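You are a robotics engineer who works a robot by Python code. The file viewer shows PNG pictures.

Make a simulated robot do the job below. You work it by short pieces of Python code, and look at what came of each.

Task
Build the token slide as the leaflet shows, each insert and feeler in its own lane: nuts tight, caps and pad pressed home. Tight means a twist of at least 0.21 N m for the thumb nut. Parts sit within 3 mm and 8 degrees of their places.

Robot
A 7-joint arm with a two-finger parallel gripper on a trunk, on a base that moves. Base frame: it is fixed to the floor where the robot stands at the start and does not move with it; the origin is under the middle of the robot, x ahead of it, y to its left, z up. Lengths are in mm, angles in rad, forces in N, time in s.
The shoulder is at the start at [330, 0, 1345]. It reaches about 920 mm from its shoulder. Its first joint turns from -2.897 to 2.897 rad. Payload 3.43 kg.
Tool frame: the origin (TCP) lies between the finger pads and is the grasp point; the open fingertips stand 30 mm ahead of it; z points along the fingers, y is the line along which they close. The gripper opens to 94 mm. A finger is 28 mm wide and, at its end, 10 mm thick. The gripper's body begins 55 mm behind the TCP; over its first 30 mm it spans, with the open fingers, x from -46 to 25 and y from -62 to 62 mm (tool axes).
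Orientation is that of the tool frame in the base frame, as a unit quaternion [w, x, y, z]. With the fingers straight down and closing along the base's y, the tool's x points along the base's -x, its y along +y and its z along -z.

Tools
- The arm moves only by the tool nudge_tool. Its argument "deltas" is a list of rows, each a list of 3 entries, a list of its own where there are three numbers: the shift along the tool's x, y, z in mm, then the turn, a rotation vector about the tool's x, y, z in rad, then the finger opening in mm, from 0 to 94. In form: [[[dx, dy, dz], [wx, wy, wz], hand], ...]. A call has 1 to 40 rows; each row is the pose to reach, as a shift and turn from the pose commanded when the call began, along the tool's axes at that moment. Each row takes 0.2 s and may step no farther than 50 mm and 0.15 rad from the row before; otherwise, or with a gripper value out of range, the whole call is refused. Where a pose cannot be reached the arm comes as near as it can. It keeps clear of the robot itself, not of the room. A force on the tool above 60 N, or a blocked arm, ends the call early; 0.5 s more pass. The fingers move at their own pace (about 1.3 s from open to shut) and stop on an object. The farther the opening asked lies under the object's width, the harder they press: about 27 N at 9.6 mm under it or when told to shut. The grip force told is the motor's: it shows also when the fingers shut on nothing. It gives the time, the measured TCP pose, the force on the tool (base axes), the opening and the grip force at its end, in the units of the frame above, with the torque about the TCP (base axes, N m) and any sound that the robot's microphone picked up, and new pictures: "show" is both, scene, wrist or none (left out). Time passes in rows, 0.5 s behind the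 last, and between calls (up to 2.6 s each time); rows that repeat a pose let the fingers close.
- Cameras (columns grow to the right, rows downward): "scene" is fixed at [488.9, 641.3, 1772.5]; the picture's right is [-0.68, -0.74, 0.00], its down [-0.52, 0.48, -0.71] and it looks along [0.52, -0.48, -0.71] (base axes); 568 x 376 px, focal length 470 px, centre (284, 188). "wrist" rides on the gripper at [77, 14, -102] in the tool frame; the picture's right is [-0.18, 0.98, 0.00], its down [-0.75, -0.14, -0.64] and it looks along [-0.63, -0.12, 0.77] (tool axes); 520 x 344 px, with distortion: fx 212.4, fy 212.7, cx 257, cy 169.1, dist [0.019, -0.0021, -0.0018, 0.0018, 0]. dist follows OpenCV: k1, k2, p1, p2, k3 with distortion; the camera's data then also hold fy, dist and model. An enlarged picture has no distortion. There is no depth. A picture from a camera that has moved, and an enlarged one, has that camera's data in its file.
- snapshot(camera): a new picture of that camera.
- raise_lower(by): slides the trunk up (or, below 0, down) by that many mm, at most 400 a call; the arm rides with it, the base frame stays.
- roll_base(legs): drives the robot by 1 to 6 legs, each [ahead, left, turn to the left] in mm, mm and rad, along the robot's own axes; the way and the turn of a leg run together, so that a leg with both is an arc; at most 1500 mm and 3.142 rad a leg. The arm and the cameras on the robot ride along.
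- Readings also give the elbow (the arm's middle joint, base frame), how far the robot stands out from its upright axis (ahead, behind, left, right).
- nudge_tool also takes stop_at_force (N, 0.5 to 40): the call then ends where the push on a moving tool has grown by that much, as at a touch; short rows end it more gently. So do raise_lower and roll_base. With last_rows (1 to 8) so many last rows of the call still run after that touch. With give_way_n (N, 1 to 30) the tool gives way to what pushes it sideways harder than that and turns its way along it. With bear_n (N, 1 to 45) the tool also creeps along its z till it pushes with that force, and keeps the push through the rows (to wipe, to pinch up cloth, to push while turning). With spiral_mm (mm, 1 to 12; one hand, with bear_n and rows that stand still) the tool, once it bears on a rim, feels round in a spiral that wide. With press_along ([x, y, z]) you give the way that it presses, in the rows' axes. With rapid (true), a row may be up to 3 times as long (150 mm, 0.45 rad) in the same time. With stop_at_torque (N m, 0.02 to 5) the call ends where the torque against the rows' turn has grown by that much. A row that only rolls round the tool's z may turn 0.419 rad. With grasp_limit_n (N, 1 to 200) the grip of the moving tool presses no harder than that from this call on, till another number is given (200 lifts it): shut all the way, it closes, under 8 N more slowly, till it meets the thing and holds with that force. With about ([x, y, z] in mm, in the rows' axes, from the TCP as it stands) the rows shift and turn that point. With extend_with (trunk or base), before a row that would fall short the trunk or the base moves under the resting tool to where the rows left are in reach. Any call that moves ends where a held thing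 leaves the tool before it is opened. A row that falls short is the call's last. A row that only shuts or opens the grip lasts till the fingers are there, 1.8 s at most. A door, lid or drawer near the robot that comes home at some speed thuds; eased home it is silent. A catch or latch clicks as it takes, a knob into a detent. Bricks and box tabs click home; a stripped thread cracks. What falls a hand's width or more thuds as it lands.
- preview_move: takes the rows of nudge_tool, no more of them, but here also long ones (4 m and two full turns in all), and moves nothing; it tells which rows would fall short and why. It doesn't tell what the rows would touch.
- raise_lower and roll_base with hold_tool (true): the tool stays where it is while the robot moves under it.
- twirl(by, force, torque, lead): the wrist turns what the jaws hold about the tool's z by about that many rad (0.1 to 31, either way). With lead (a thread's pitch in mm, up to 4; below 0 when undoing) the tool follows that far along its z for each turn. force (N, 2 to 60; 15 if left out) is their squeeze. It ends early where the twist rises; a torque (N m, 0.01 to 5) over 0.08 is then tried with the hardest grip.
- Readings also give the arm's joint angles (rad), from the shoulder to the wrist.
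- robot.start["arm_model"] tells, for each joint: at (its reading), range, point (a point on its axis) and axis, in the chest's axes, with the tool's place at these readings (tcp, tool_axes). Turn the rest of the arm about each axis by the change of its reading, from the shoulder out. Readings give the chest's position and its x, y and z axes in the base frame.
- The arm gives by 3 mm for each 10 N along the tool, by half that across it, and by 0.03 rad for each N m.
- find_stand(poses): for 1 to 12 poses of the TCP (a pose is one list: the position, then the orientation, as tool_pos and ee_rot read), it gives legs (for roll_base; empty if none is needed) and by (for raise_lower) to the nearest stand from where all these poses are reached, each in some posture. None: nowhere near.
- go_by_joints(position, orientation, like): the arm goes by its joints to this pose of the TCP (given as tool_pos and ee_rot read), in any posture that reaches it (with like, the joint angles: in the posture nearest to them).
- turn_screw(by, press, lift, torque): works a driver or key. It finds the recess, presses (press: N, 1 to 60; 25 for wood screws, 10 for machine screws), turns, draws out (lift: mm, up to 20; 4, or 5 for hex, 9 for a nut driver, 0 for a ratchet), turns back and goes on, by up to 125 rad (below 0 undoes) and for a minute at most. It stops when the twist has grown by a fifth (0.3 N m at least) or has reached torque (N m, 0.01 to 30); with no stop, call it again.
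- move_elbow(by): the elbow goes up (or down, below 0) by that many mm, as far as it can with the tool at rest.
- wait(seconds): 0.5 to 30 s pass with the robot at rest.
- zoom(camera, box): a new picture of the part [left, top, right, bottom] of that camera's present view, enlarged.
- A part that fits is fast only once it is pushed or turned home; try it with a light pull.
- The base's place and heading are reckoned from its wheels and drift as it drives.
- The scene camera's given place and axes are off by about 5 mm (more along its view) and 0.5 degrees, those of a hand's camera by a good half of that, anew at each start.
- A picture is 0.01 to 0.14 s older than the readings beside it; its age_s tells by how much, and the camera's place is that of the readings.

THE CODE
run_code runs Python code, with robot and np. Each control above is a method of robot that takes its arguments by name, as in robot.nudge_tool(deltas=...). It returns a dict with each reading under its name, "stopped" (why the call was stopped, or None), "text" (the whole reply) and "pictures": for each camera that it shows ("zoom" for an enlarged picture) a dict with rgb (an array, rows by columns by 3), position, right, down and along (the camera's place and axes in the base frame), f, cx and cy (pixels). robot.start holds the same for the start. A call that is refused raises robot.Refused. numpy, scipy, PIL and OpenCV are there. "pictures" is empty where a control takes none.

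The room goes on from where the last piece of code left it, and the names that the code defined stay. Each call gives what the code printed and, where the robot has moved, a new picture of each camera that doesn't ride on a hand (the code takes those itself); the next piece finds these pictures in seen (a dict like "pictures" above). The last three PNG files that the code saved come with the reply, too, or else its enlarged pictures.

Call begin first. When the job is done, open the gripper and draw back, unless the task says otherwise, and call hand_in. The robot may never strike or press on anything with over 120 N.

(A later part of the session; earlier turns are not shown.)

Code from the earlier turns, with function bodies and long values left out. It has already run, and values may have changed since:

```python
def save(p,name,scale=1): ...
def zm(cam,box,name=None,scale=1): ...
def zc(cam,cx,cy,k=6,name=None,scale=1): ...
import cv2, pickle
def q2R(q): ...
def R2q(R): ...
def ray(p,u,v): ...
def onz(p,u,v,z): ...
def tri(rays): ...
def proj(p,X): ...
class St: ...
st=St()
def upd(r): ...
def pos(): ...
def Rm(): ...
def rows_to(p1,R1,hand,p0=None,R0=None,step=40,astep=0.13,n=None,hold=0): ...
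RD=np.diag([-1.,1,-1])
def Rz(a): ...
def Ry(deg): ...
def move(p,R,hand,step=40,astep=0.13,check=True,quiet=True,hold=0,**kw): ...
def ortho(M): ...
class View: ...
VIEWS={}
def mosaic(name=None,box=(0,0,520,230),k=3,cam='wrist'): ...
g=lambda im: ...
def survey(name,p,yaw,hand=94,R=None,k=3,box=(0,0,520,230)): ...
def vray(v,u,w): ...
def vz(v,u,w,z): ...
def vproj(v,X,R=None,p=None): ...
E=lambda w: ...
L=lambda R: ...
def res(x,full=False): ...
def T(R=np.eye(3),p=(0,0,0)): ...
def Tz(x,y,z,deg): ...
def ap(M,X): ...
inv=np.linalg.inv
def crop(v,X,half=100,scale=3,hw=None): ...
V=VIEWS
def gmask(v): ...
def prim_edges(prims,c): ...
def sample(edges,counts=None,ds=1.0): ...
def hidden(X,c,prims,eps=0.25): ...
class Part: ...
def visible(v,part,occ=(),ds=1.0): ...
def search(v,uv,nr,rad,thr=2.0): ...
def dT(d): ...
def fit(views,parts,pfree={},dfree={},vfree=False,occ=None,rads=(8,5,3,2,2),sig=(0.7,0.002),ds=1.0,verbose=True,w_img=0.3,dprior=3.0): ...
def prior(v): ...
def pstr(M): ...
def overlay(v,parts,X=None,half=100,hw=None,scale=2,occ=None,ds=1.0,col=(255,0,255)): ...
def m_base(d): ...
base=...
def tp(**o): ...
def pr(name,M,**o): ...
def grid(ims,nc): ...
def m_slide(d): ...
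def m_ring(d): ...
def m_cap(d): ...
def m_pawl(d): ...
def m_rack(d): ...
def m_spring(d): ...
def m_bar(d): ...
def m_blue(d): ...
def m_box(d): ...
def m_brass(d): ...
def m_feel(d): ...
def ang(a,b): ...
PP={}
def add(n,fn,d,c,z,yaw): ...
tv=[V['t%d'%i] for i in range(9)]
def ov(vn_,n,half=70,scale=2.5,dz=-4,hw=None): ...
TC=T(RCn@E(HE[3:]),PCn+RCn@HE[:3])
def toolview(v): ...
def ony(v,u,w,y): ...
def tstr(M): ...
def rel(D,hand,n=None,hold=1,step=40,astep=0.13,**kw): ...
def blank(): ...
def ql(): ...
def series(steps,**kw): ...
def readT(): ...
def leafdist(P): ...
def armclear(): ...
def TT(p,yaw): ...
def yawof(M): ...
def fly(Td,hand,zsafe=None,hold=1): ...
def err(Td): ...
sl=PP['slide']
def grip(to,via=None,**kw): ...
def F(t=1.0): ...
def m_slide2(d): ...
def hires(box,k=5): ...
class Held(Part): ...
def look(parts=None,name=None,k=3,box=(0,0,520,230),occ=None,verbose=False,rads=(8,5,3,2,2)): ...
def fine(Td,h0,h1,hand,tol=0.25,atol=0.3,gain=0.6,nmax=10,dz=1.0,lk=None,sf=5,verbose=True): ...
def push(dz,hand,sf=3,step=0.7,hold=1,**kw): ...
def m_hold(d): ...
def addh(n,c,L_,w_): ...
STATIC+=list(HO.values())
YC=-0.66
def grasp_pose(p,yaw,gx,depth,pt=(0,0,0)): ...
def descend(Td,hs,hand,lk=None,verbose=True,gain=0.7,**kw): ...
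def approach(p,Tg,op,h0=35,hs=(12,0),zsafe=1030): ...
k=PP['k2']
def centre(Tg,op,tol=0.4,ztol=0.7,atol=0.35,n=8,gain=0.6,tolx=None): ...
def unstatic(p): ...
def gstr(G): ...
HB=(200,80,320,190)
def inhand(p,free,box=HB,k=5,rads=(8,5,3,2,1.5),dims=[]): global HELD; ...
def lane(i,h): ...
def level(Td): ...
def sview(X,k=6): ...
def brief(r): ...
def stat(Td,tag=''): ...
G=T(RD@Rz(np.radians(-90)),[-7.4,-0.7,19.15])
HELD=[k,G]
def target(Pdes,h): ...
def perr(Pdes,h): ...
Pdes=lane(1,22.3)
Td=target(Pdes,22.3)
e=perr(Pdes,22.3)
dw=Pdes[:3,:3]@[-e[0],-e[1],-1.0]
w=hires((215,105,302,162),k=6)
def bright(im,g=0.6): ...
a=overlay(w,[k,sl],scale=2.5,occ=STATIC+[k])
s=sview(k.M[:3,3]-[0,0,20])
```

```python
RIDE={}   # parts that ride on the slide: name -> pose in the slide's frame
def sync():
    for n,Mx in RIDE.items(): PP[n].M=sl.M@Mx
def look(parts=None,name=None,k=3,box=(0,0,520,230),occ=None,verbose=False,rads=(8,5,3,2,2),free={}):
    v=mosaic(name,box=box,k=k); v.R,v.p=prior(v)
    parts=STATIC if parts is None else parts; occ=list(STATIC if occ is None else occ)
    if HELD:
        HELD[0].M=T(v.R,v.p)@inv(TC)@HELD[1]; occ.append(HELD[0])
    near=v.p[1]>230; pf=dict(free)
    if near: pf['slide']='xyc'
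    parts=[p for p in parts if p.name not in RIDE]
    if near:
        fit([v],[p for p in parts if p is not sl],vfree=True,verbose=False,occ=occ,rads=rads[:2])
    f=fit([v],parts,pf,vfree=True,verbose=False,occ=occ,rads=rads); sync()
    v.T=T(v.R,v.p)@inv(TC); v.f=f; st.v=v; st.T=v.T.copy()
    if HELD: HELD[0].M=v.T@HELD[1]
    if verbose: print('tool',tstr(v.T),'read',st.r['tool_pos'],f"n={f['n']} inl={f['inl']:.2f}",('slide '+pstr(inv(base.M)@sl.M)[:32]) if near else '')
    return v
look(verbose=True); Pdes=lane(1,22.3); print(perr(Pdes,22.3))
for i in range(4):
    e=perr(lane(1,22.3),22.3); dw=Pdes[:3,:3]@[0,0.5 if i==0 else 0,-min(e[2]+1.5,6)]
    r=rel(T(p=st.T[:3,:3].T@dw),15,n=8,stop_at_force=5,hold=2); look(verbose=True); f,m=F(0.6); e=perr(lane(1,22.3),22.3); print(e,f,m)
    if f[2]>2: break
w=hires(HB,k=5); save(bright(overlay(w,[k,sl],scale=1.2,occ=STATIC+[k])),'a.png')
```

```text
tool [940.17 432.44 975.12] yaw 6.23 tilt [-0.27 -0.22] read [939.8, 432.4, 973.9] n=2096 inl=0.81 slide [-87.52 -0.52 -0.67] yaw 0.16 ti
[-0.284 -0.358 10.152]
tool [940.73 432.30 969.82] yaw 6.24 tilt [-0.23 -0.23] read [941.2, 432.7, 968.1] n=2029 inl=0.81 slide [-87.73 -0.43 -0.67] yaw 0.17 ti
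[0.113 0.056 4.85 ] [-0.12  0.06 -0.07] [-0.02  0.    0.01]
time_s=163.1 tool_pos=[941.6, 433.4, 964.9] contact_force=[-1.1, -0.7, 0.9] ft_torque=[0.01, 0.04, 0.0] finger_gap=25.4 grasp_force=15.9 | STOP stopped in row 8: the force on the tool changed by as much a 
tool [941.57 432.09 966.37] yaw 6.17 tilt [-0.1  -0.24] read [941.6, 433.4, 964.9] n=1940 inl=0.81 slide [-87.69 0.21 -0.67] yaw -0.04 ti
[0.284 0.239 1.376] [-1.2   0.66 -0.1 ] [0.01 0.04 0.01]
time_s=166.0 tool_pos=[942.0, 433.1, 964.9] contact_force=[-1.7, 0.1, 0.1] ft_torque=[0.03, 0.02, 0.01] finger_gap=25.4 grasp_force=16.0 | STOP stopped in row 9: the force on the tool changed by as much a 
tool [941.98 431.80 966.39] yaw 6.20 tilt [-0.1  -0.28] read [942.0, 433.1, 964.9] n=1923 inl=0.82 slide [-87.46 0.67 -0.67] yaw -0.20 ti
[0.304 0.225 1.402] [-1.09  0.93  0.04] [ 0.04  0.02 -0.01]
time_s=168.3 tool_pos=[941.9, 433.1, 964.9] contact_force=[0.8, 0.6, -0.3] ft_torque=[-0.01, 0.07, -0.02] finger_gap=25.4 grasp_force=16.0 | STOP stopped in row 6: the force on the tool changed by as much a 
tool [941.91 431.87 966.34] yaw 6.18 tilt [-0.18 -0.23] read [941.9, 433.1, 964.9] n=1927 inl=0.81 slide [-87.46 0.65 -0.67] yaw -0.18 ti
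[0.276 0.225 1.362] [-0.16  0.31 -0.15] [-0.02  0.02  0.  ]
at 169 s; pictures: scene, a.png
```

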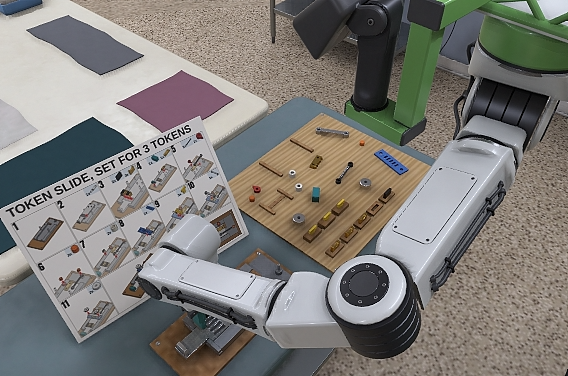

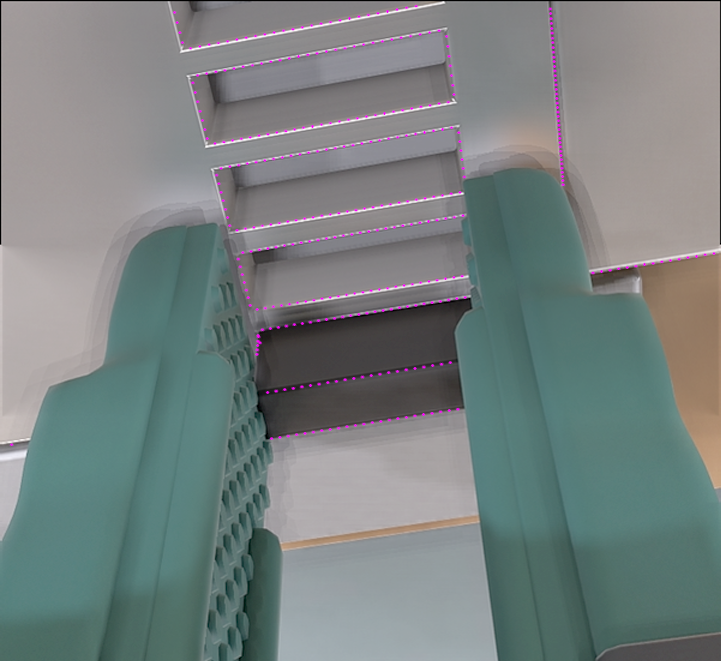

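```python
def release(op,up=40,slow=12):
    global HELD
    grip(op); HELD=[]; r=push(-slow,op,sf=4,step=2); r=rel(T(p=[0,0,-(up-slow)]),op); st.T=readT()
release(32,up=45)
k.d['h']=23.6; k.M=lane(1,23.6); RIDE['k2']=inv(sl.M)@k.M; STATIC.append(k)
v=look(verbose=True); w=hires((190,40,330,150),k=5)
fit([w],[k],{'k2':'xyzc'},occ=STATIC,rads=(6,4,2),ds=0.5); print(pstr(inv(sl.M)@k.M))
save(bright(overlay(w,[k,sl],scale=1.2,occ=STATIC)),'a.png')
```

```text
time_s=170.3 tool_pos=[941.8, 433.3, 965.1] contact_force=[0.2, 0.3, 0.2] ft_torque=[0.02, -0.01, 0.03] finger_gap=31.7 grasp_force=0.0  ['mean force: [0.05, 0.19, -0.01]']
tool [941.54 431.95 1014.46] yaw 6.20 tilt [-0.03 -0.27] read [940.9, 432.4, 1014.9] n=2698 inl=0.88 slide [-87.42 0.62 -0.67] yaw -0.16 ti
fit: n=209 inl=1.00 rms=0.23
   k2 [949.23 432.12 947.26] yaw -83.65 tilt [0. 0.] {}
[24.43 21.15 12.55] yaw 0.34 tilt [0. 0.]
at 173 s; pictures: scene, a.png
```

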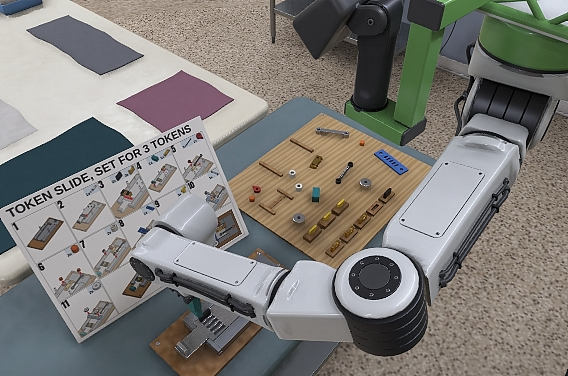

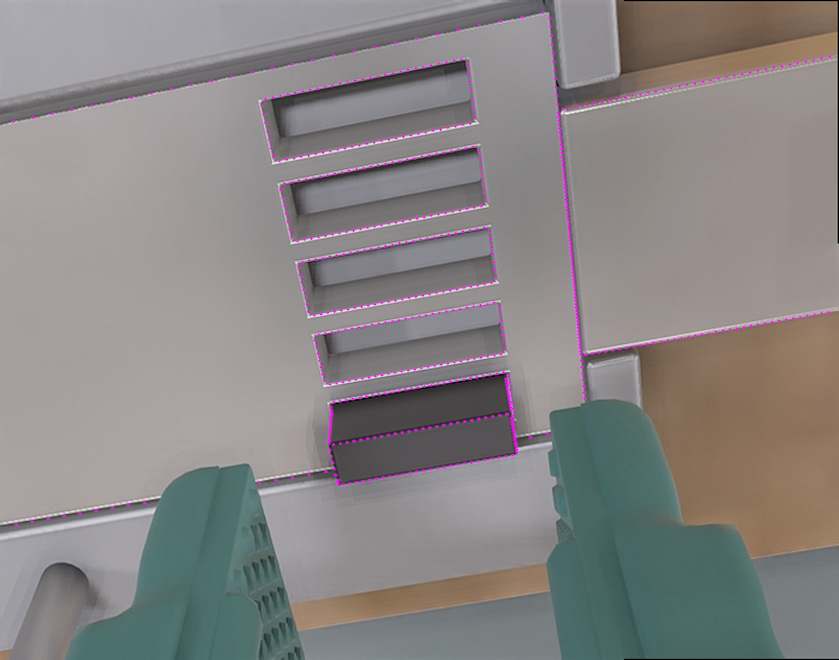

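```python
def pick_insert(n,gx=-9.5):
    global HELD
    p=PP[n]; p.d.update(L=13.2,w=3.22); p.M[2,3]=934.65
    Tg=grasp_pose(p,6.15,gx,8); approach(p,Tg,35,zsafe=1030); centre(Tg,35,tol=0.45,tolx=0.8)
    grip(15,via=29,grasp_limit_n=18); unstatic(p); v=look(occ=STATIC+[p]); w=inhand(p,'xyc')
    r=push(-14,15,sf=8,step=2); r=rel(T(p=[0,0,-20]),15); brief(r)
    p.d['h']=22.3; look(); w=inhand(p,'xyc')
    return bright(overlay(w,[p],X=p.M[:3,3]-[0,0,8],half=130,hw=170,scale=2))
def pfine(Pf,h,h0,h1,hand,tol=(0.25,0.3),atol=0.8,gain=0.6,nmax=12,sf=5):
    """bring the held part's bottom over its place, between h1 and h0 above it"""
    for i in range(nmax):
        P=Pf(); e=perr(P,h); ya=(yawof(inv(P)@HELD[0].M)+90)%180-90
        tl=L(st.T[:3,:3]@Ry(yawof(st.T[:3,:3]@RD.T)).T)
        if e[2]<=h0 and abs(e[0])<tol[0] and abs(e[1])<tol[1] and abs(ya)<atol: print(' fine ok',i,e.round(2),round(ya,2)); return True
        hz=max(h1,min(e[2]-0.7,h0))
        dw=P[:3,:3]@[-gain*e[0],-gain*e[1],hz-e[2]]; R=st.T[:3,:3]
        wc=np.r_[np.where(np.abs(tl[:2])>0.005,-gain*tl[:2],0),-gain*np.radians(ya) if abs(ya)>atol*0.6 else 0]
        b=ap(HELD[1],[0,0,-h]); Rr=E(R.T@wc)
        r=rel(T(Rr,R.T@dw+b-Rr@b),hand,n=max(2,int(abs(hz-e[2])/2)),stop_at_force=sf); look()
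    print(' fine failed',perr(Pf(),h).round(2)); return False
def down(Pf,h,dz,hand,sf=4,lat=(0,0),step=0.7):
    P=Pf(); r=rel(T(p=st.T[:3,:3].T@(P[:3,:3]@[lat[0],lat[1],-dz])),hand,n=int(min(36,max(2,np.ceil(abs(dz)/step)))),stop_at_force=sf,hold=2)
    look(); e=perr(Pf(),h); ex=[l for l in r['text'].split('\n') if 'sound' in l or 'click' in l or 'heard' in l]
    print(' down',round(dz,1),'->',e.round(2),'F',r.get('mean force',r['contact_force']),'M',r['ft_torque'],'gap',r['finger_gap'],'STOP' if r['stopped'] else '',ex or ''); return e,r
def hover(Pf,h,hand,hs,zsafe=1045):
    Td=target(Pf(),h); fly(T(p=[0,0,hs[0]])@Td,hand,zsafe=zsafe); look(verbose=True); Td=target(Pf(),h)
    descend(Td,hs[1:],hand,stop_at_force=5)
im=pick_insert('i3'); p=PP['i3']; Pf=lambda: lane(2,23.6)
hover(Pf,23.6,15,[40,20]); ok=pfine(Pf,23.6,14,12.5,15)
w=hires(HB,k=5); save(im,'a.png'); save(bright(overlay(w,[p,sl],scale=1.2,occ=STATIC+[p])),'b.png')
```

```text
{'forearm': 345, 'hand': 304} [-1.297, 1.159, 1.995, 2.423, -0.972, -1.614, -1.293]
tool [900.04 -0.35 986.47] yaw 5.76 tilt [-0.25  0.03] read [901.3, -1.3, 986.2] n=2779 inl=0.90 
h=12 err [ 1.03 -0.26  0.96] [-0.04 -0.33 -0.39] F [-0.4, -0.6, 0.0] n=2309 inl=0.90
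h=0 err [0.6  0.62 0.04] [0.18 0.18 0.14] F [-0.1, 0.4, -0.7] n=1872 inl=0.93
centred 1 [ 0.05 -0.02  0.59] [0.2  0.18 0.13]
time_s=181.4 tool_pos=[900.3, 1.4, 953.6] contact_force=[-0.4, -1.0, 1.3] ft_torque=[0.0, 0.0, 0.02] finger_gap=25.5 grasp_force=15.6  ['mean force: [-0.06, 0.05, 0.66]']
in hand [-8.98 -0.85 19.3 ] rot [-0.31  0.2  89.67] n=110 inl=0.96 sd [0.063 0.34  0.03 ] {}
time_s=184.2 tool_pos=[901.4, -0.2, 988.1] contact_force=[-0.4, -0.2, -1.2] ft_torque=[0.02, 0.02, -0.01] finger_gap=25.5 grasp_force=15.6  
in hand [-9.08 -0.87 19.3 ] rot [-0.31  0.2  90.31] n=169 inl=0.91 sd [0.056 0.063 0.008] {}
tool [930.71 430.24 1006.34] yaw 6.20 tilt [-0.21 -0.03] read [930.4, 429.9, 1004.5] n=2572 inl=0.86 slide [-87.43 0.72 -0.67] yaw -0.20 ti
h=20 err [ 0.13 -0.05  0.5 ] [-0.02 -0.2  -0.08] F [-0.1, 0.2, -0.8] n=2164 inl=0.83
 fine failed [-0.77  0.12 11.96]
at 200 s; pictures: scene, a.png, b.png
```

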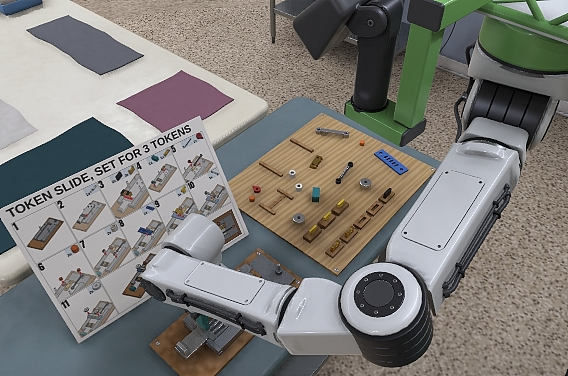

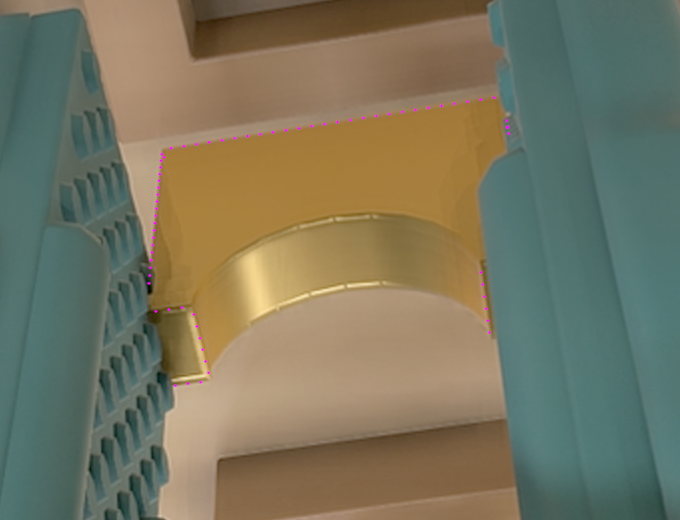

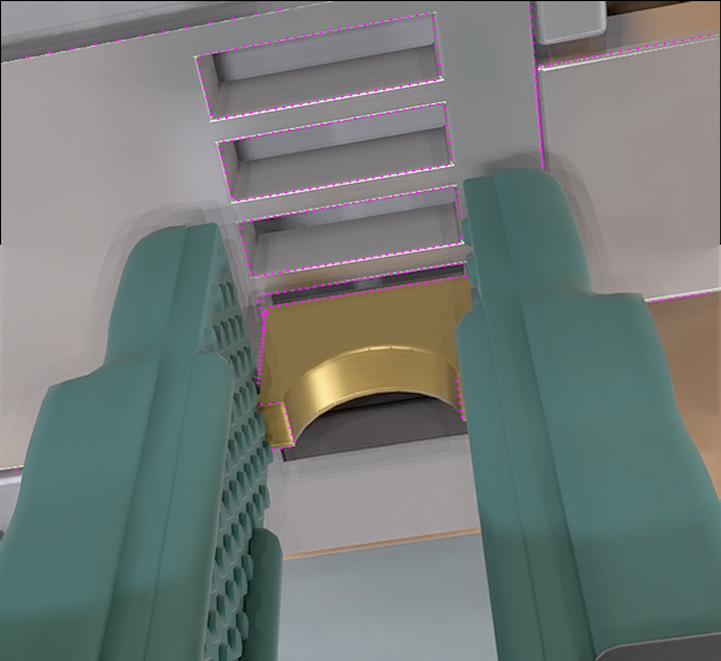

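```python
ok=pfine(Pf,23.6,14,12.3,15,tol=(0.4,0.45),nmax=6,gain=0.5)
e=perr(Pf(),23.6); e,r=down(Pf,23.6,4,15,sf=4,lat=-0.5*e[:2])
blank()
```

```text
fine ok 4 [ 0.33 -0.34 12.39] -0.11
 down 4 -> [0.18 0.   8.58] F [0.56, 0.1, -0.2] M [-0.01, 0.0, -0.02] gap 25.5
at 205 s; pictures: scene, z.png
```

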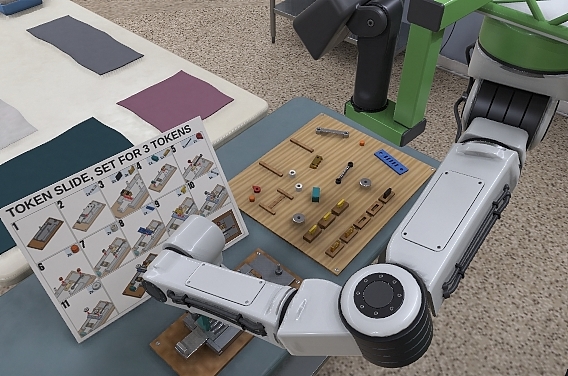

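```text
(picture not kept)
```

```python
def seat(Pf,h,hand,sf=5,tol=0.5,n=4):
    e=perr(Pf(),h)
    for i in range(n):
        e,r=down(Pf,h,e[2]+1.2,hand,sf=sf)
        if e[2]<tol: return True
    return False
def done_insert(p,i):
    release(32,up=45); p.d['h']=23.6; p.M=lane(i,23.6); RIDE[p.name]=inv(sl.M)@p.M; STATIC.append(p)
    v=look(); w=hires((190,40,330,150),k=5); fit([w],[p],{p.name:'xyzc'},occ=STATIC,rads=(6,4,2),ds=0.5,verbose=False); print('seated',p.name,pstr(inv(sl.M)@p.M)); return w
assert seat(Pf,23.6,15)
w=done_insert(p,2); save(bright(overlay(w,[p,sl],scale=1,occ=STATIC)),'a.png')
im=pick_insert('i2'); p=PP['i2']; Pf=lambda: lane(3,23.6)
hover(Pf,23.6,15,[40,20]); ok=pfine(Pf,23.6,14,12.4,15,tol=(0.4,0.45),nmax=10,gain=0.5)
if ok: e=perr(Pf(),23.6); e,r=down(Pf,23.6,e[2]-8.5,15,sf=4,lat=-0.5*e[:2])
w=hires(HB,k=5); save(bright(overlay(w,[p,sl],scale=1,occ=STATIC+[p])),'b.png')
```

```text
down 9.8 -> [0.37 0.35 0.05] F [-1.02, 1.08, 1.21] M [0.03, 0.03, 0.02] gap 25.5  
time_s=209.6 tool_pos=[929.7, 429.3, 965.3] contact_force=[-0.1, -0.1, -0.4] ft_torque=[0.01, -0.02, -0.01] finger_gap=31.3 grasp_force=0.0  ['mean force: [-0.34, 0.5, 0.66]']
seated i3 [24.62 10.84 12.46] yaw 0.18 tilt [0. 0.]
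{'forearm': 339, 'hand': 271} [-1.52, 1.216, 2.014, 2.426, -0.997, -1.56, -1.089]
tool [892.26 55.44 986.48] yaw 6.22 tilt [-0.06 -0.16] read [893.2, 56.0, 986.3] n=2801 inl=0.89 
h=12 err [-0.48 -0.75  0.8 ] [ 0.13 -0.01  0.06] F [-1.4, -0.3, -0.4] n=2161 inl=0.86
h=0 err [ 0.29 -0.23 -1.  ] [-0.3   0.06  0.  ] F [-0.5, -0.1, 0.0] n=1716 inl=0.88
centred 1 [ 0.18 -0.15 -0.58] [-0.32  0.04 -0.  ]
time_s=220.9 tool_pos=[893.2, 56.5, 953.3] contact_force=[0.1, -0.1, 1.6] ft_torque=[0.01, -0.04, 0.02] finger_gap=25.8 grasp_force=16.0  ['mean force: [-0.07, 0.42, 0.45]']
in hand [-9.43 -0.84 18.6 ] rot [-0.09 -0.   90.72] n=108 inl=0.98 sd [0.066 0.341 0.03 ] {}
time_s=224.0 tool_pos=[894.0, 55.2, 985.8] contact_force=[-0.2, 0.7, -0.2] ft_torque=[0.0, -0.03, -0.02] finger_gap=25.8 grasp_force=16.0  
in hand [-9.65 -0.88 18.6 ] rot [-0.09 -0.01 90.3 ] n=180 inl=0.99 sd [0.05  0.065 0.008] {}
tool [920.16 428.72 1006.12] yaw 6.68 tilt [0.02 0.05] read [920.1, 428.9, 1006.0] n=2402 inl=0.88 slide [-87.10 0.66 -0.67] yaw -0.14 ti
h=20 err [ 0.42 -0.78 -0.4 ] [-0.11  0.12 -0.17] F [-0.9, -0.4, 0.5] n=1978 inl=0.85
 fine ok 7 [-0.12  0.28 13.23] -0.17
 down 4.7 -> [-0.11  0.14  8.13] F [0.38, -0.24, -0.51] M [-0.02, 0.01, -0.02] gap 25.8
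at 237 s; pictures: scene, a.png, b.png
```

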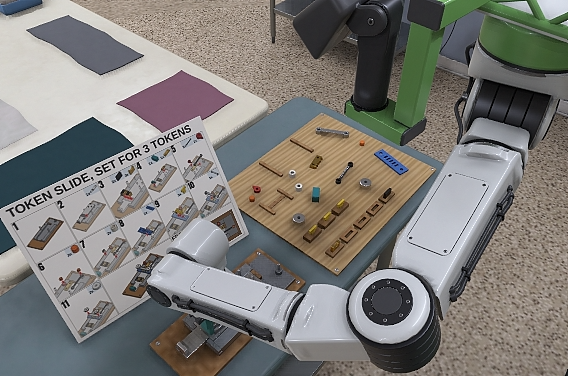

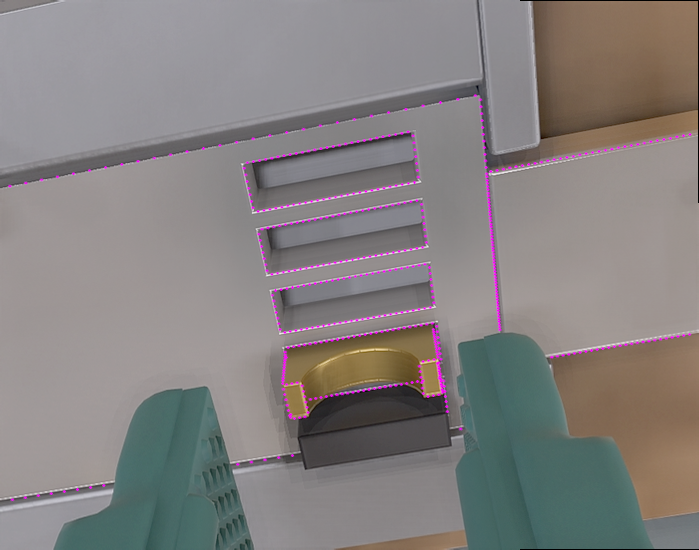

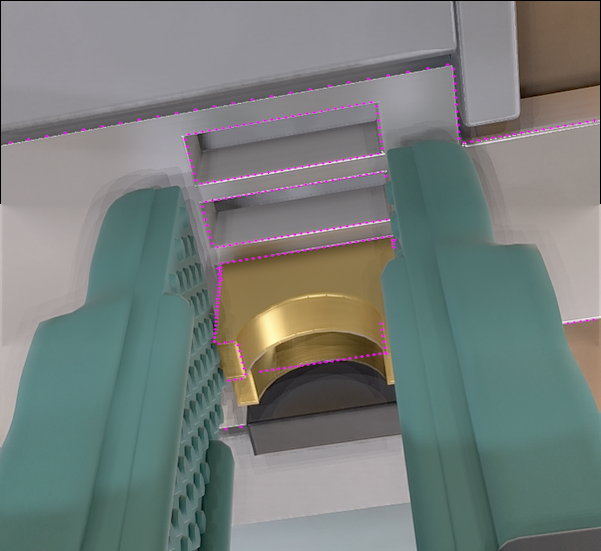

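```python
assert seat(Pf,23.6,15)
w=done_insert(p,3); save(bright(overlay(w,[p,sl],scale=1,occ=STATIC)),'a.png')
im=pick_insert('k1'); p=PP['k1']; Pf=lambda: lane(4,23.6)
hover(Pf,23.6,15,[40,20]); ok=pfine(Pf,23.6,14,12.4,15,tol=(0.4,0.45),nmax=12,gain=0.5)
if ok: e=perr(Pf(),23.6); e,r=down(Pf,23.6,e[2]-8.5,15,sf=4,lat=-0.5*e[:2])
w=hires(HB,k=5); save(bright(overlay(w,[p,sl],scale=1,occ=STATIC+[p])),'b.png')
```

```text
down 9.3 -> [-0.11  0.14 -0.18] F [-0.67, 0.23, 3.1] M [-0.02, -0.02, -0.05] gap 25.8  
time_s=241.9 tool_pos=[917.9, 429.6, 963.6] contact_force=[-0.6, 0.2, -1.3] ft_torque=[-0.04, -0.04, 0.02] finger_gap=31.9 grasp_force=0.1  ['mean force: [-0.28, -0.3, 1.57]']
seated i2 [24.00 -0.30 12.61] yaw 0.35 tilt [0. 0.]
{'forearm': 275, 'hand': 382} [-0.831, 1.089, 1.876, 2.33, -1.0, -1.7, -1.63]
tool [910.97 -107.37 988.31] yaw 5.73 tilt [-0.17 -0.24] read [911.2, -106.9, 988.2] n=2644 inl=0.89 
h=12 err [-1.24 -1.01 -0.07] [-0.22  0.27  0.09] F [0.1, 0.2, -0.5] n=2002 inl=0.89
h=0 err [-0.25  0.5   1.02] [-0.24 -0.38  0.1 ] F [-0.5, -0.3, 0.9] n=1719 inl=0.85
centred 4 [-0.21  0.18  0.48] [-0.06  0.08  0.18]
time_s=255.7 tool_pos=[910.8, -109.2, 954.5] contact_force=[0.5, 0.0, 0.4] ft_torque=[0.0, -0.03, 0.0] finger_gap=25.7 grasp_force=15.8  ['mean force: [-0.06, 0.03, 0.26]']
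in hand [-9.62 -0.75 19.49] rot [-0.02 -0.02 89.77] n=148 inl=0.96 sd [0.089 0.051 0.008] {}
time_s=258.3 tool_pos=[911.1, -109.3, 986.9] contact_force=[0.3, 1.4, 0.6] ft_torque=[-0.01, -0.05, -0.03] finger_gap=25.7 grasp_force=15.8  
in hand [-10.03  -0.88  19.49] rot [-0.02 -0.02 89.72] n=224 inl=0.92 sd [0.075 0.05  0.007] {}
tool [905.51 429.06 1006.43] yaw 5.51 tilt [ 0.05 -0.2 ] read [904.9, 428.7, 1005.5] n=2259 inl=0.86 slide [-87.11 0.69 -0.67] yaw -0.14 ti
h=20 err [ 0.44 -0.69 -0.85] [ 0.17  0.02 -0.27] F [0.2, 0.1, -0.4] n=1896 inl=0.83
 fine ok 1 [-0.19 -0.28 13.65] -0.29
 down 5.2 -> [-0.15  0.4   7.72] F [-0.48, -0.64, -0.03] M [-0.05, -0.02, 0.02] gap 25.7
at 268 s; pictures: scene, a.png, b.png
```

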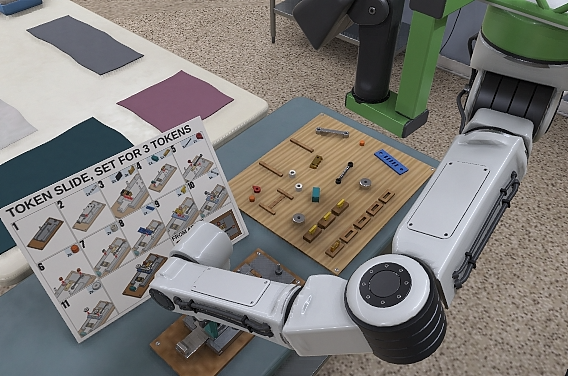

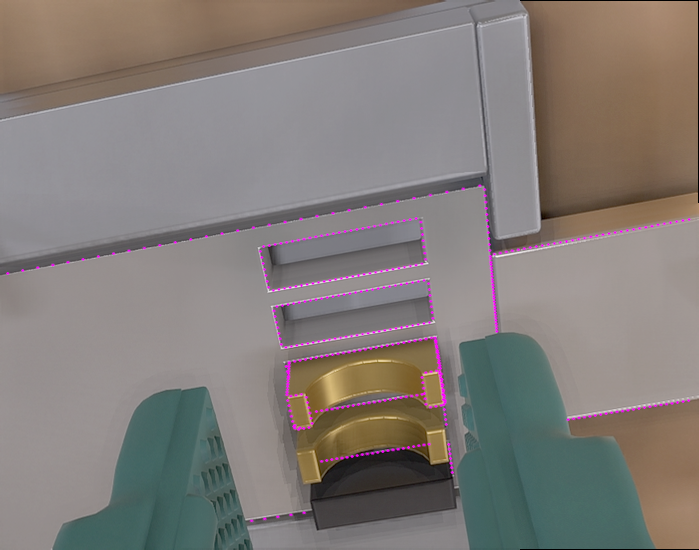

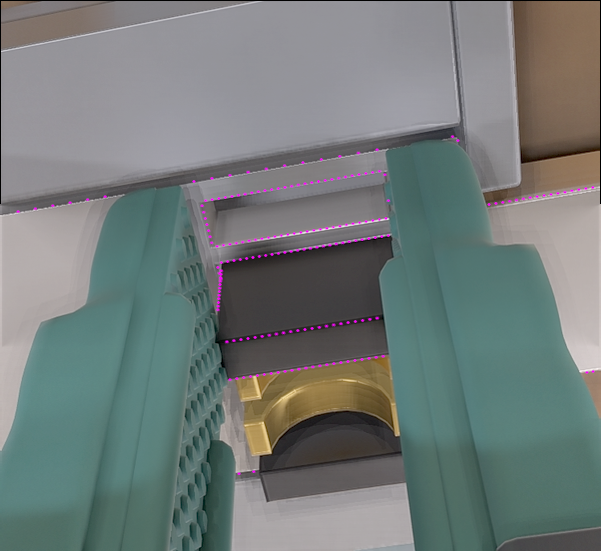

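```python
assert seat(Pf,23.6,15)
w=done_insert(p,4); save(bright(overlay(w,[p,sl],scale=1,occ=STATIC)),'a.png')
im=pick_insert('i1'); p=PP['i1']; Pf=lambda: lane(5,23.6)
hover(Pf,23.6,15,[40,20]); ok=pfine(Pf,23.6,14,12.4,15,tol=(0.4,0.45),nmax=12,gain=0.5)
if ok: e=perr(Pf(),23.6); e,r=down(Pf,23.6,e[2]-8.5,15,sf=4,lat=-0.5*e[:2])
w=hires(HB,k=5); save(bright(overlay(w,[p,sl],scale=1,occ=STATIC+[p])),'b.png')
```

```text
down 8.9 -> [-0.1   0.39 -0.23] F [0.16, -0.25, 1.72] M [0.0, -0.03, 0.02] gap 25.7  
time_s=272.8 tool_pos=[907.2, 430.1, 965.2] contact_force=[0.5, 0.3, 0.3] ft_torque=[-0.03, -0.01, -0.01] finger_gap=31.4 grasp_force=0.1  ['mean force: [-0.12, -0.05, 0.99]']
seated k1 [24.06 -10.19 12.13] yaw 0.27 tilt [0. 0.]
{'forearm': 324, 'hand': 250} [-1.658, 1.34, 2.054, 2.379, -1.044, -1.414, -0.918]
tool [886.07 109.26 988.64] yaw 6.02 tilt [ 0.08 -0.18] read [886.5, 108.6, 988.9] n=2896 inl=0.89 
h=12 err [-0.24  1.12 -0.42] [ 0.2   0.02 -0.13] F [-0.6, -0.1, -0.4] n=2094 inl=0.87
h=0 err [-0.35 -0.02  0.18] [ 0.16  0.06 -0.13] F [0.6, -0.8, 0.8] n=1780 inl=0.89
centred 0 [-0.35 -0.02  0.18] [ 0.16  0.06 -0.13]
time_s=283.2 tool_pos=[887.0, 109.1, 952.9] contact_force=[-0.9, 1.7, 1.0] ft_torque=[0.04, 0.01, 0.0] finger_gap=25.4 grasp_force=15.7  ['mean force: [-0.1, -0.02, 0.42]']
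in hand [-10.34  -0.87  19.08] rot [-0.2   0.13 90.47] n=106 inl=0.92 sd [0.066 0.353 0.032] {}
time_s=285.9 tool_pos=[888.6, 108.8, 986.3] contact_force=[-0.5, -0.1, -0.3] ft_torque=[-0.02, 0.0, 0.0] finger_gap=25.4 grasp_force=15.5  
in hand [-10.61  -0.9   19.08] rot [-0.2   0.13 90.53] n=163 inl=0.92 sd [0.056 0.066 0.008] {}
tool [896.20 429.07 1006.90] yaw 6.34 tilt [ 0.01 -0.05] read [896.7, 429.4, 1007.4] n=2174 inl=0.84 slide [-87.72 0.76 -0.67] yaw -0.14 ti
h=20 err [-0.13  0.64 -1.  ] [ 0.04  0.06 -0.21] F [0.3, -0.2, 0.2] n=1767 inl=0.80
 fine ok 5 [ 0.14  0.17 12.91] -0.2
 down 4.4 -> [-0.11  0.56  7.75] F [-0.07, -0.18, -0.28] M [-0.02, -0.03, 0.0] gap 25.4
at 297 s; pictures: scene, a.png, b.png
```

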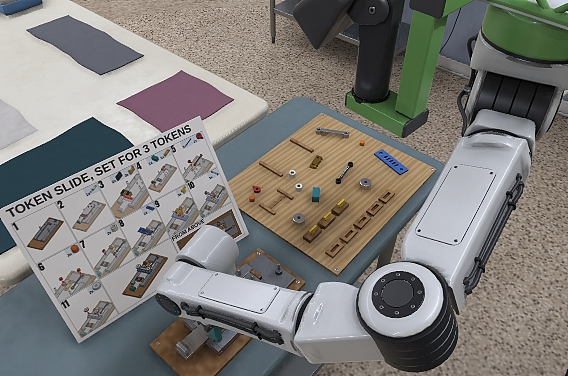

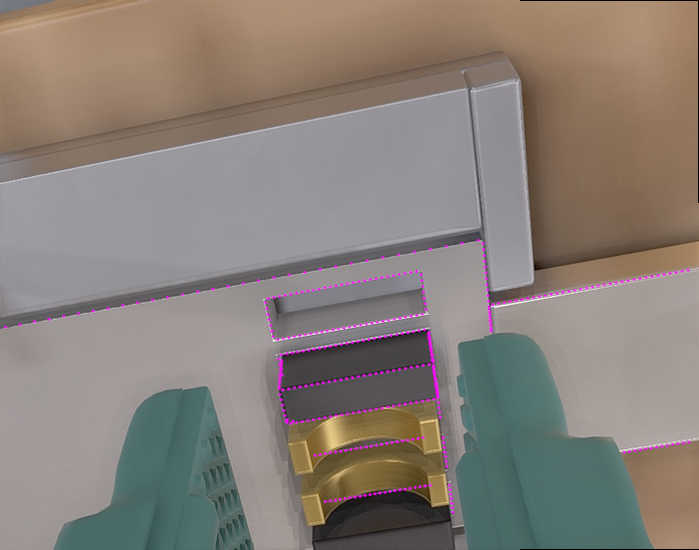

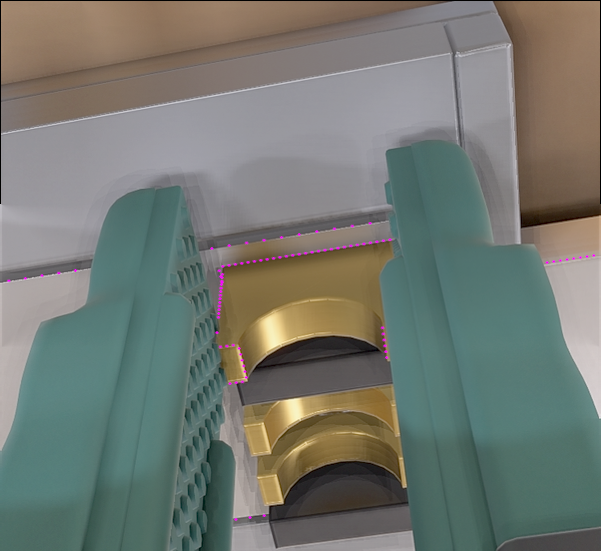

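```python
assert seat(Pf,23.6,15)
w=done_insert(p,5); save(bright(overlay(w,[sl],scale=1,occ=STATIC)),'a.png')
def gmask(v):
    if getattr(v,'mask',None) is not None: return v.mask
    m=np.zeros(v.img.shape[:2],np.uint8)
    if v.cam=='wrist':
        g=v.r['finger_gap']/2; tv_=toolview(v)
        for s in(1,-1):
            for (x,y0,y1,z0,z1) in[(14.2,-0.3,11,5,27),(15.3,-0.3,17.5,-20,9),(15.3,-0.3,21,-45,-8)]:
                P=np.array([[a*x,YC+s*(g+y),z] for a in(1,-1) for y in(y0,y1) for z in(z0,z1)])
                cv2.fillConvexPoly(m,cv2.convexHull(vproj(tv_,P).round().astype(np.int32)),1)
        v0=VIEWS['t0']; P=np.array([(270,700),(310,622),(400,618),(1040,556),(1178,515),(1278,502),(1355,575),(1400,1100),(200,1100)],float)
        P=(P-[v0.cx,v0.cy])*v.F/v0.F+[v.cx,v.cy]; cv2.fillPoly(m,[P.astype(np.int32)],1)
    m|=(~v.valid).astype(np.uint8); m[:2]=1;m[-2:]=1;m[:,:2]=1;m[:,-2:]=1
    v.mask=cv2.dilate(m,np.ones((7,7),np.uint8))>0; return v.mask
for v in VIEWS.values(): v.mask=None
v=st.v; v.mask=None; im=v.img.copy(); im[gmask(v)]//=2; save(im[200:,500:1100],'b.png')
pad=PP['pad']
pad.fn=lambda d:[('box',-d.L,d.L,-d.w,d.w,-d.h,0)]
fit(tv+[V['b2'],V['b5']],[pad],{'pad':'xyzc'},{'pad':['L','w','h']},rads=(5,3,2,2),ds=0.5)
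save(grid([bright(ov(n,'pad',60,2.5)) for n in('t0','t1','t4','t5','t6','t8','b2','b5')],4),'c.png')
```

```text
down 9.0 -> [-0.08  0.57 -0.24] F [-0.17, -1.14, 1.32] M [-0.09, -0.05, -0.03] gap 25.4  
time_s=301.2 tool_pos=[897.3, 429.6, 965.0] contact_force=[-1.3, 0.4, -0.3] ft_torque=[0.01, 0.01, 0.0] finger_gap=34.4 grasp_force=0.0  ['mean force: [0.04, -0.07, 0.43]']
seated i1 [24.01 -20.64 12.53] yaw 0.03 tilt [0. 0.]
fit: n=3199 inl=0.82 rms=0.33
   pad [1043.04 22.11 930.67] yaw -48.65 tilt [0. 0.] {'L': 16.83, 'w': 8.8, 'h': 19.66}
at 304 s; pictures: scene, a.png, b.png, c.png
```

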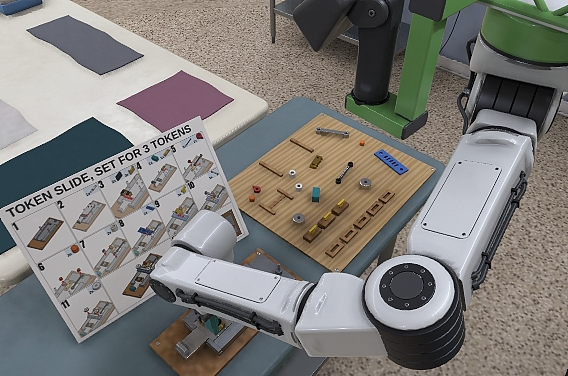

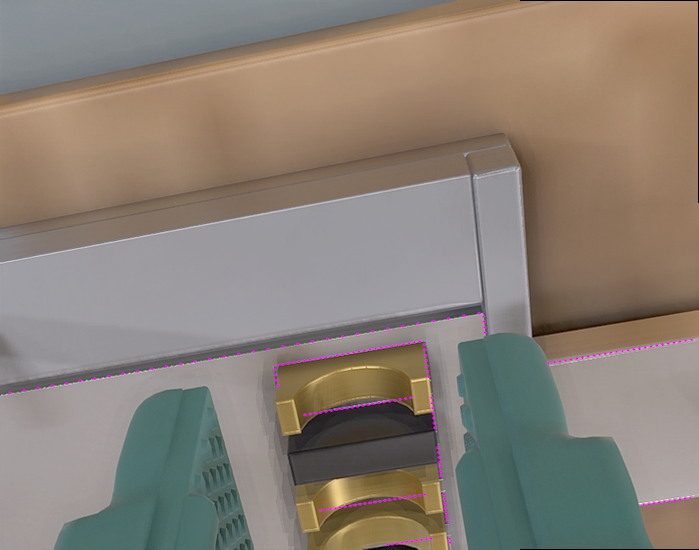

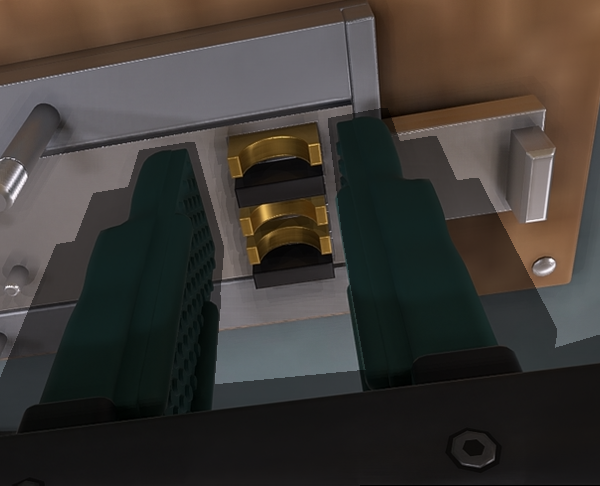

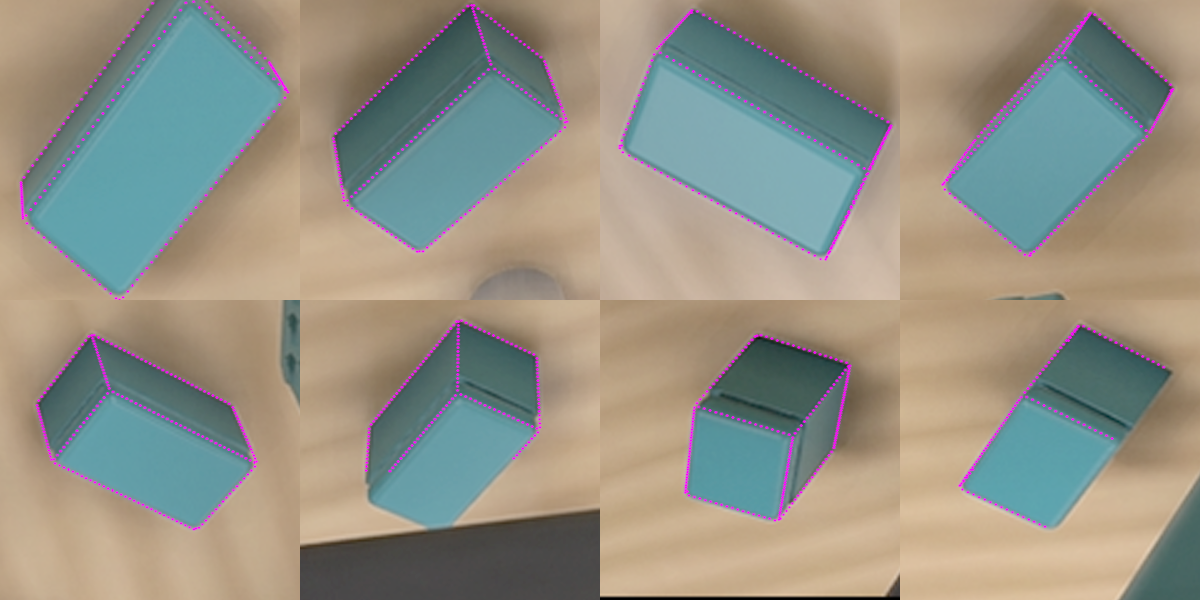

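```python
def m_tab(d):
    o=[('obox',-d.L,d.L,-d.w,d.w,0,d.h-d.c),('boxt',-d.L+d.c,d.L-d.c,-d.w+d.c,d.w-d.c,0,d.h)]
    return o+[('box',-d.L,d.L,-d.w,d.w,0,d.h-d.c)]
tab=Part('tab',m_tab,dict(L=4,w=12,h=14,c=1.2),sl.M@T(p=[-49.7,0,0]))
c=tab.M[:3,3]
fly(TT([c[0]-5,c[1]+25,1005],6.2),60,zsafe=1020); look(verbose=True); w1=hires((150,30,330,170),k=5); M1=sl.M.copy()
fly(TT([c[0]-10,c[1]+10,1005],-75),60,zsafe=1010); look(verbose=True); w2=hires((150,30,330,170),k=5); print(armclear())
fit([w1,w2],[tab],{'tab':'xyc'},{'tab':['L','w','h','c']},occ=[tab],rads=(5,3,2,1.5),ds=0.4); print(pstr(inv(sl.M)@tab.M))
save(np.hstack([bright(overlay(w,[tab],X=c+[0,0,5],half=150,hw=170,scale=2)) for w in(w1,w2)]),'a.png')
s=sview(c); save(bright(s.img),'b.png',1.5)
```

```text
tool [915.75 527.32 1005.04] yaw 6.39 tilt [ 0.24 -0.12] read [915.3, 528.5, 1003.8] n=1815 inl=0.80 slide [-87.29 0.60 -0.67] yaw -0.05 ti
tool [912.98 512.78 1005.47] yaw -75.28 tilt [ 0.42 -0.32] read [912.0, 513.1, 1005.3] n=1049 inl=0.80 slide [-87.97 0.56 -0.67] yaw -0.38 ti
{'forearm': 292, 'hand': 213}
fit: n=922 inl=0.75 rms=0.33
   tab [920.27 504.03 934.70] yaw -83.81 tilt [0. 0.] {'L': 4.04, 'w': 12.01, 'h': 15.38, 'c': 1.5}
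[-49.56 -0.25 0.00] yaw 0.41 tilt [0. 0.]
at 310 s; pictures: scene, a.png, b.png
```

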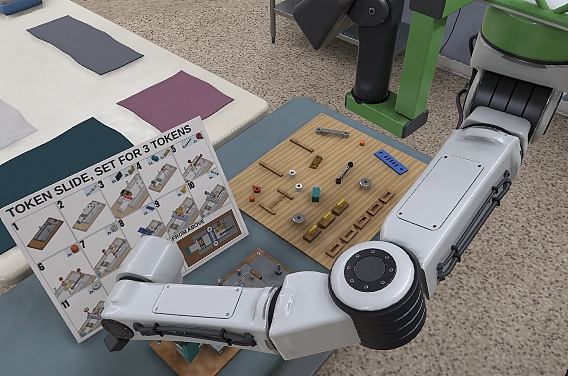

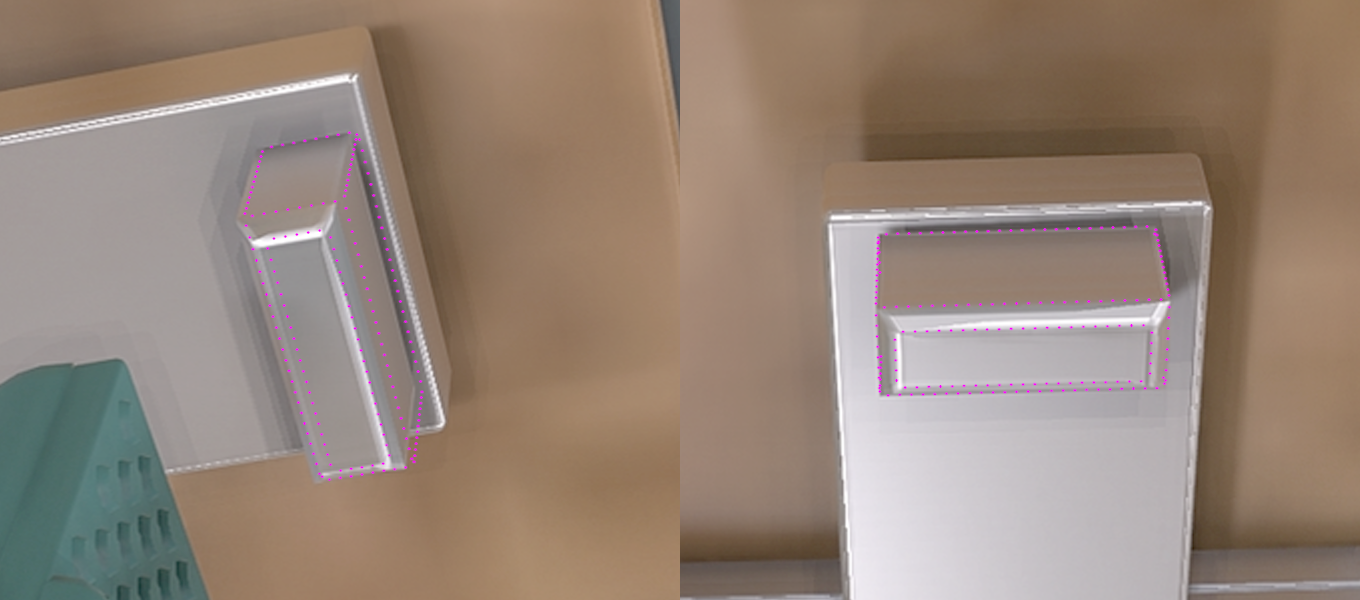

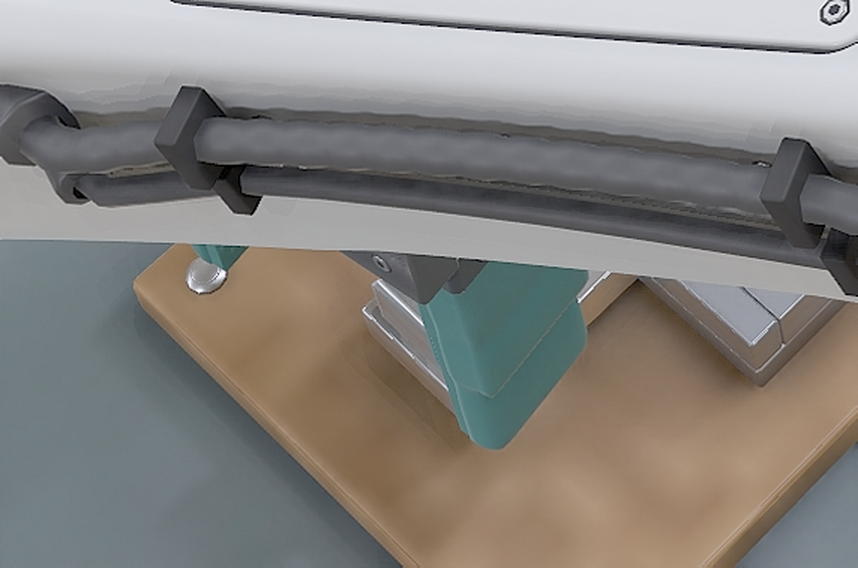

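```python
def m_slide3(d): return m_slide2(d)+[('boxt',d.t0+1.4,d.t1-1.4,-d.tw+1.4,d.tw-1.4,0,15.4)]
sl.fn=m_slide3
def pick(p,yaw,gx,depth,op,to,via,free='xyc',lim=200,pt=(0,0,0),lift=30,box=HB,tol=0.5,zsafe=1030,h0=35):
    Tg=grasp_pose(p,yaw,gx,depth,pt); approach(p,Tg,op,zsafe=zsafe,h0=h0); centre(Tg,op,tol=tol,tolx=0.9,ztol=0.6)
    grip(to,via=via,grasp_limit_n=lim); unstatic(p); v=look(occ=STATIC+[p]); w=inhand(p,free,box=box)
    r=push(-10,to,sf=8,step=2); r=rel(T(p=[0,0,-(lift-10)]),to); brief(r)
    look(); w=inhand(p,free,box=box); return w
STATIC.append(pad)
w=pick(pad,yawof(pad.M),0,14,30,0,21)
save(bright(overlay(w,[pad],scale=1.3)),'a.png')
```

```text
{'forearm': 248, 'hand': 213} [-1.096, 1.265, 1.868, 1.977, -1.157, -1.419, -0.094]
tool [1043.15 20.52 977.01] yaw -49.00 tilt [-0.19  0.22] read [1041.5, 21.2, 976.3] n=2201 inl=0.85 
h=12 err [-1.07  1.   -1.17] [-0.23 -0.18  0.15] F [0.0, 0.7, 0.6] n=1995 inl=0.84
h=0 err [-0.32  0.68  0.16] [0.14 0.3  0.13] F [-0.9, 0.4, 0.5] n=1792 inl=0.85
centred 0 [-0.32  0.68  0.16] [0.14 0.3  0.13]
time_s=318.7 tool_pos=[1042.8, 23.1, 943.9] contact_force=[-0.6, 0.1, 0.9] ft_torque=[-0.04, 0.05, 0.01] finger_gap=17.2 grasp_force=27.1  ['mean force: [-0.14, -0.07, 0.24]']
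in hand [-0.88 -0.59 12.87] rot [-0.25 -0.37  0.28] n=164 inl=0.85 sd [0.05  0.203 0.011] {}
time_s=321.0 tool_pos=[1041.6, 24.3, 974.0] contact_force=[0.3, -0.6, 0.1] ft_torque=[0.02, 0.01, -0.03] finger_gap=17.2 grasp_force=27.0  
in hand [-0.89 -0.85 12.87] rot [-0.25 -0.37  0.33] n=163 inl=0.94 sd [0.05  0.188 0.011] {}
at 321 s; pictures: scene, a.png
```

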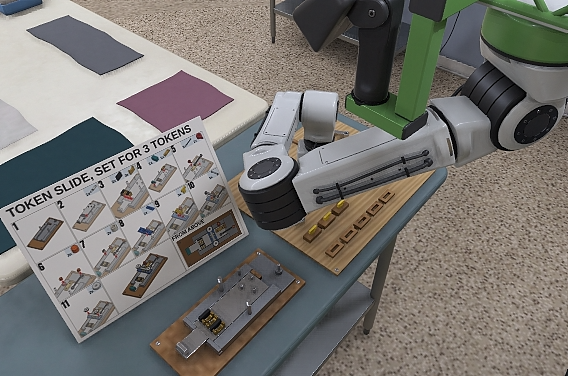

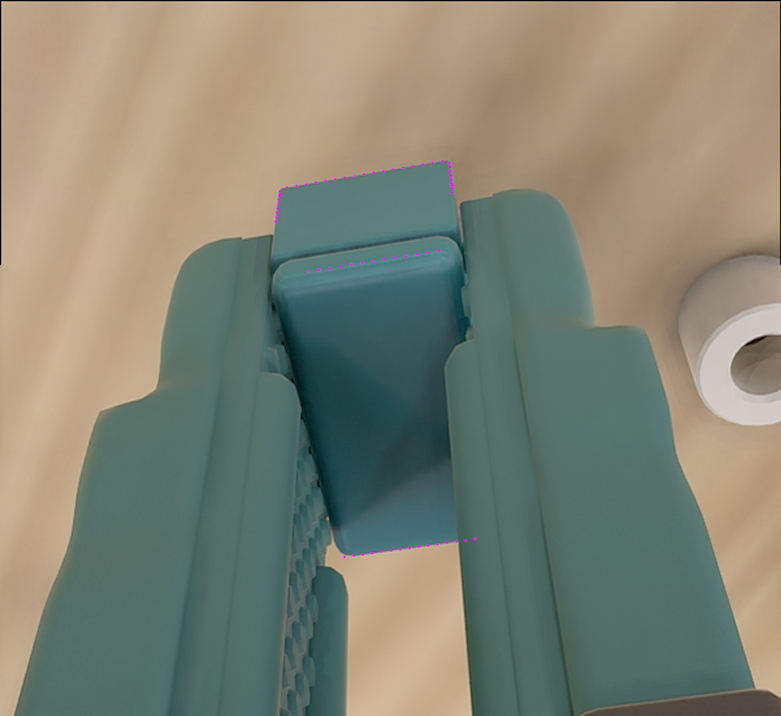

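```python
p=pad; hp=19.6; Pf=lambda: sl.M@T(Rz(np.pi/2),[-49.6,0,hp])
hover(Pf,hp,0,[45,25]); ok=pfine(Pf,hp,18.5,16.6,0,tol=(0.45,0.45),nmax=12,gain=0.5)
if ok:
    e=perr(Pf(),hp); e,r=down(Pf,hp,e[2]-12,0,sf=3,lat=-0.5*e[:2])
    if not r['stopped']: e,r=down(Pf,hp,e[2]+0.5,0,sf=3.5)
print(F())
save(bright(overlay(st.v,[p,sl,base],scale=1,ds=2,occ=STATIC+[p])),'a.png')
```

```text
tool [919.26 503.47 1011.01] yaw 6.02 tilt [-0.15  0.05] read [918.4, 504.2, 1010.1] n=2027 inl=0.80 slide [-87.66 0.58 -0.67] yaw -0.08 ti
h=25 err [-1.33 -1.14  0.14] [-0.1   0.13 -0.09] F [0.2, -0.2, 0.1] n=1695 inl=0.78
 fine ok 2 [-0.36  0.16 18.22] -0.06
 down 6.2 -> [ 0.22  0.01 13.84] F [-0.28, 0.23, -0.53] M [0.02, -0.03, -0.02] gap 17.2  
time_s=335.8 tool_pos=[917.8, 503.6, 967.3] contact_force=[-0.3, -1.1, -0.3] ft_torque=[-0.02, 0.06, 0.02] finger_gap=17.2 grasp_force=26.8 | STOP stopped in row 22: the force on the tool changed by as much  ['heard: snap']
 down 14.3 -> [-0.34 -0.62  1.07] F [-0.3, -1.1, -0.3] M [-0.02, 0.06, 0.02] gap 17.2 STOP ['heard: snap']
(array([-0.19, -0.67, -0.86]), array([0.03, 0.08, 0.03]))
at 337 s; pictures: scene, a.png
```

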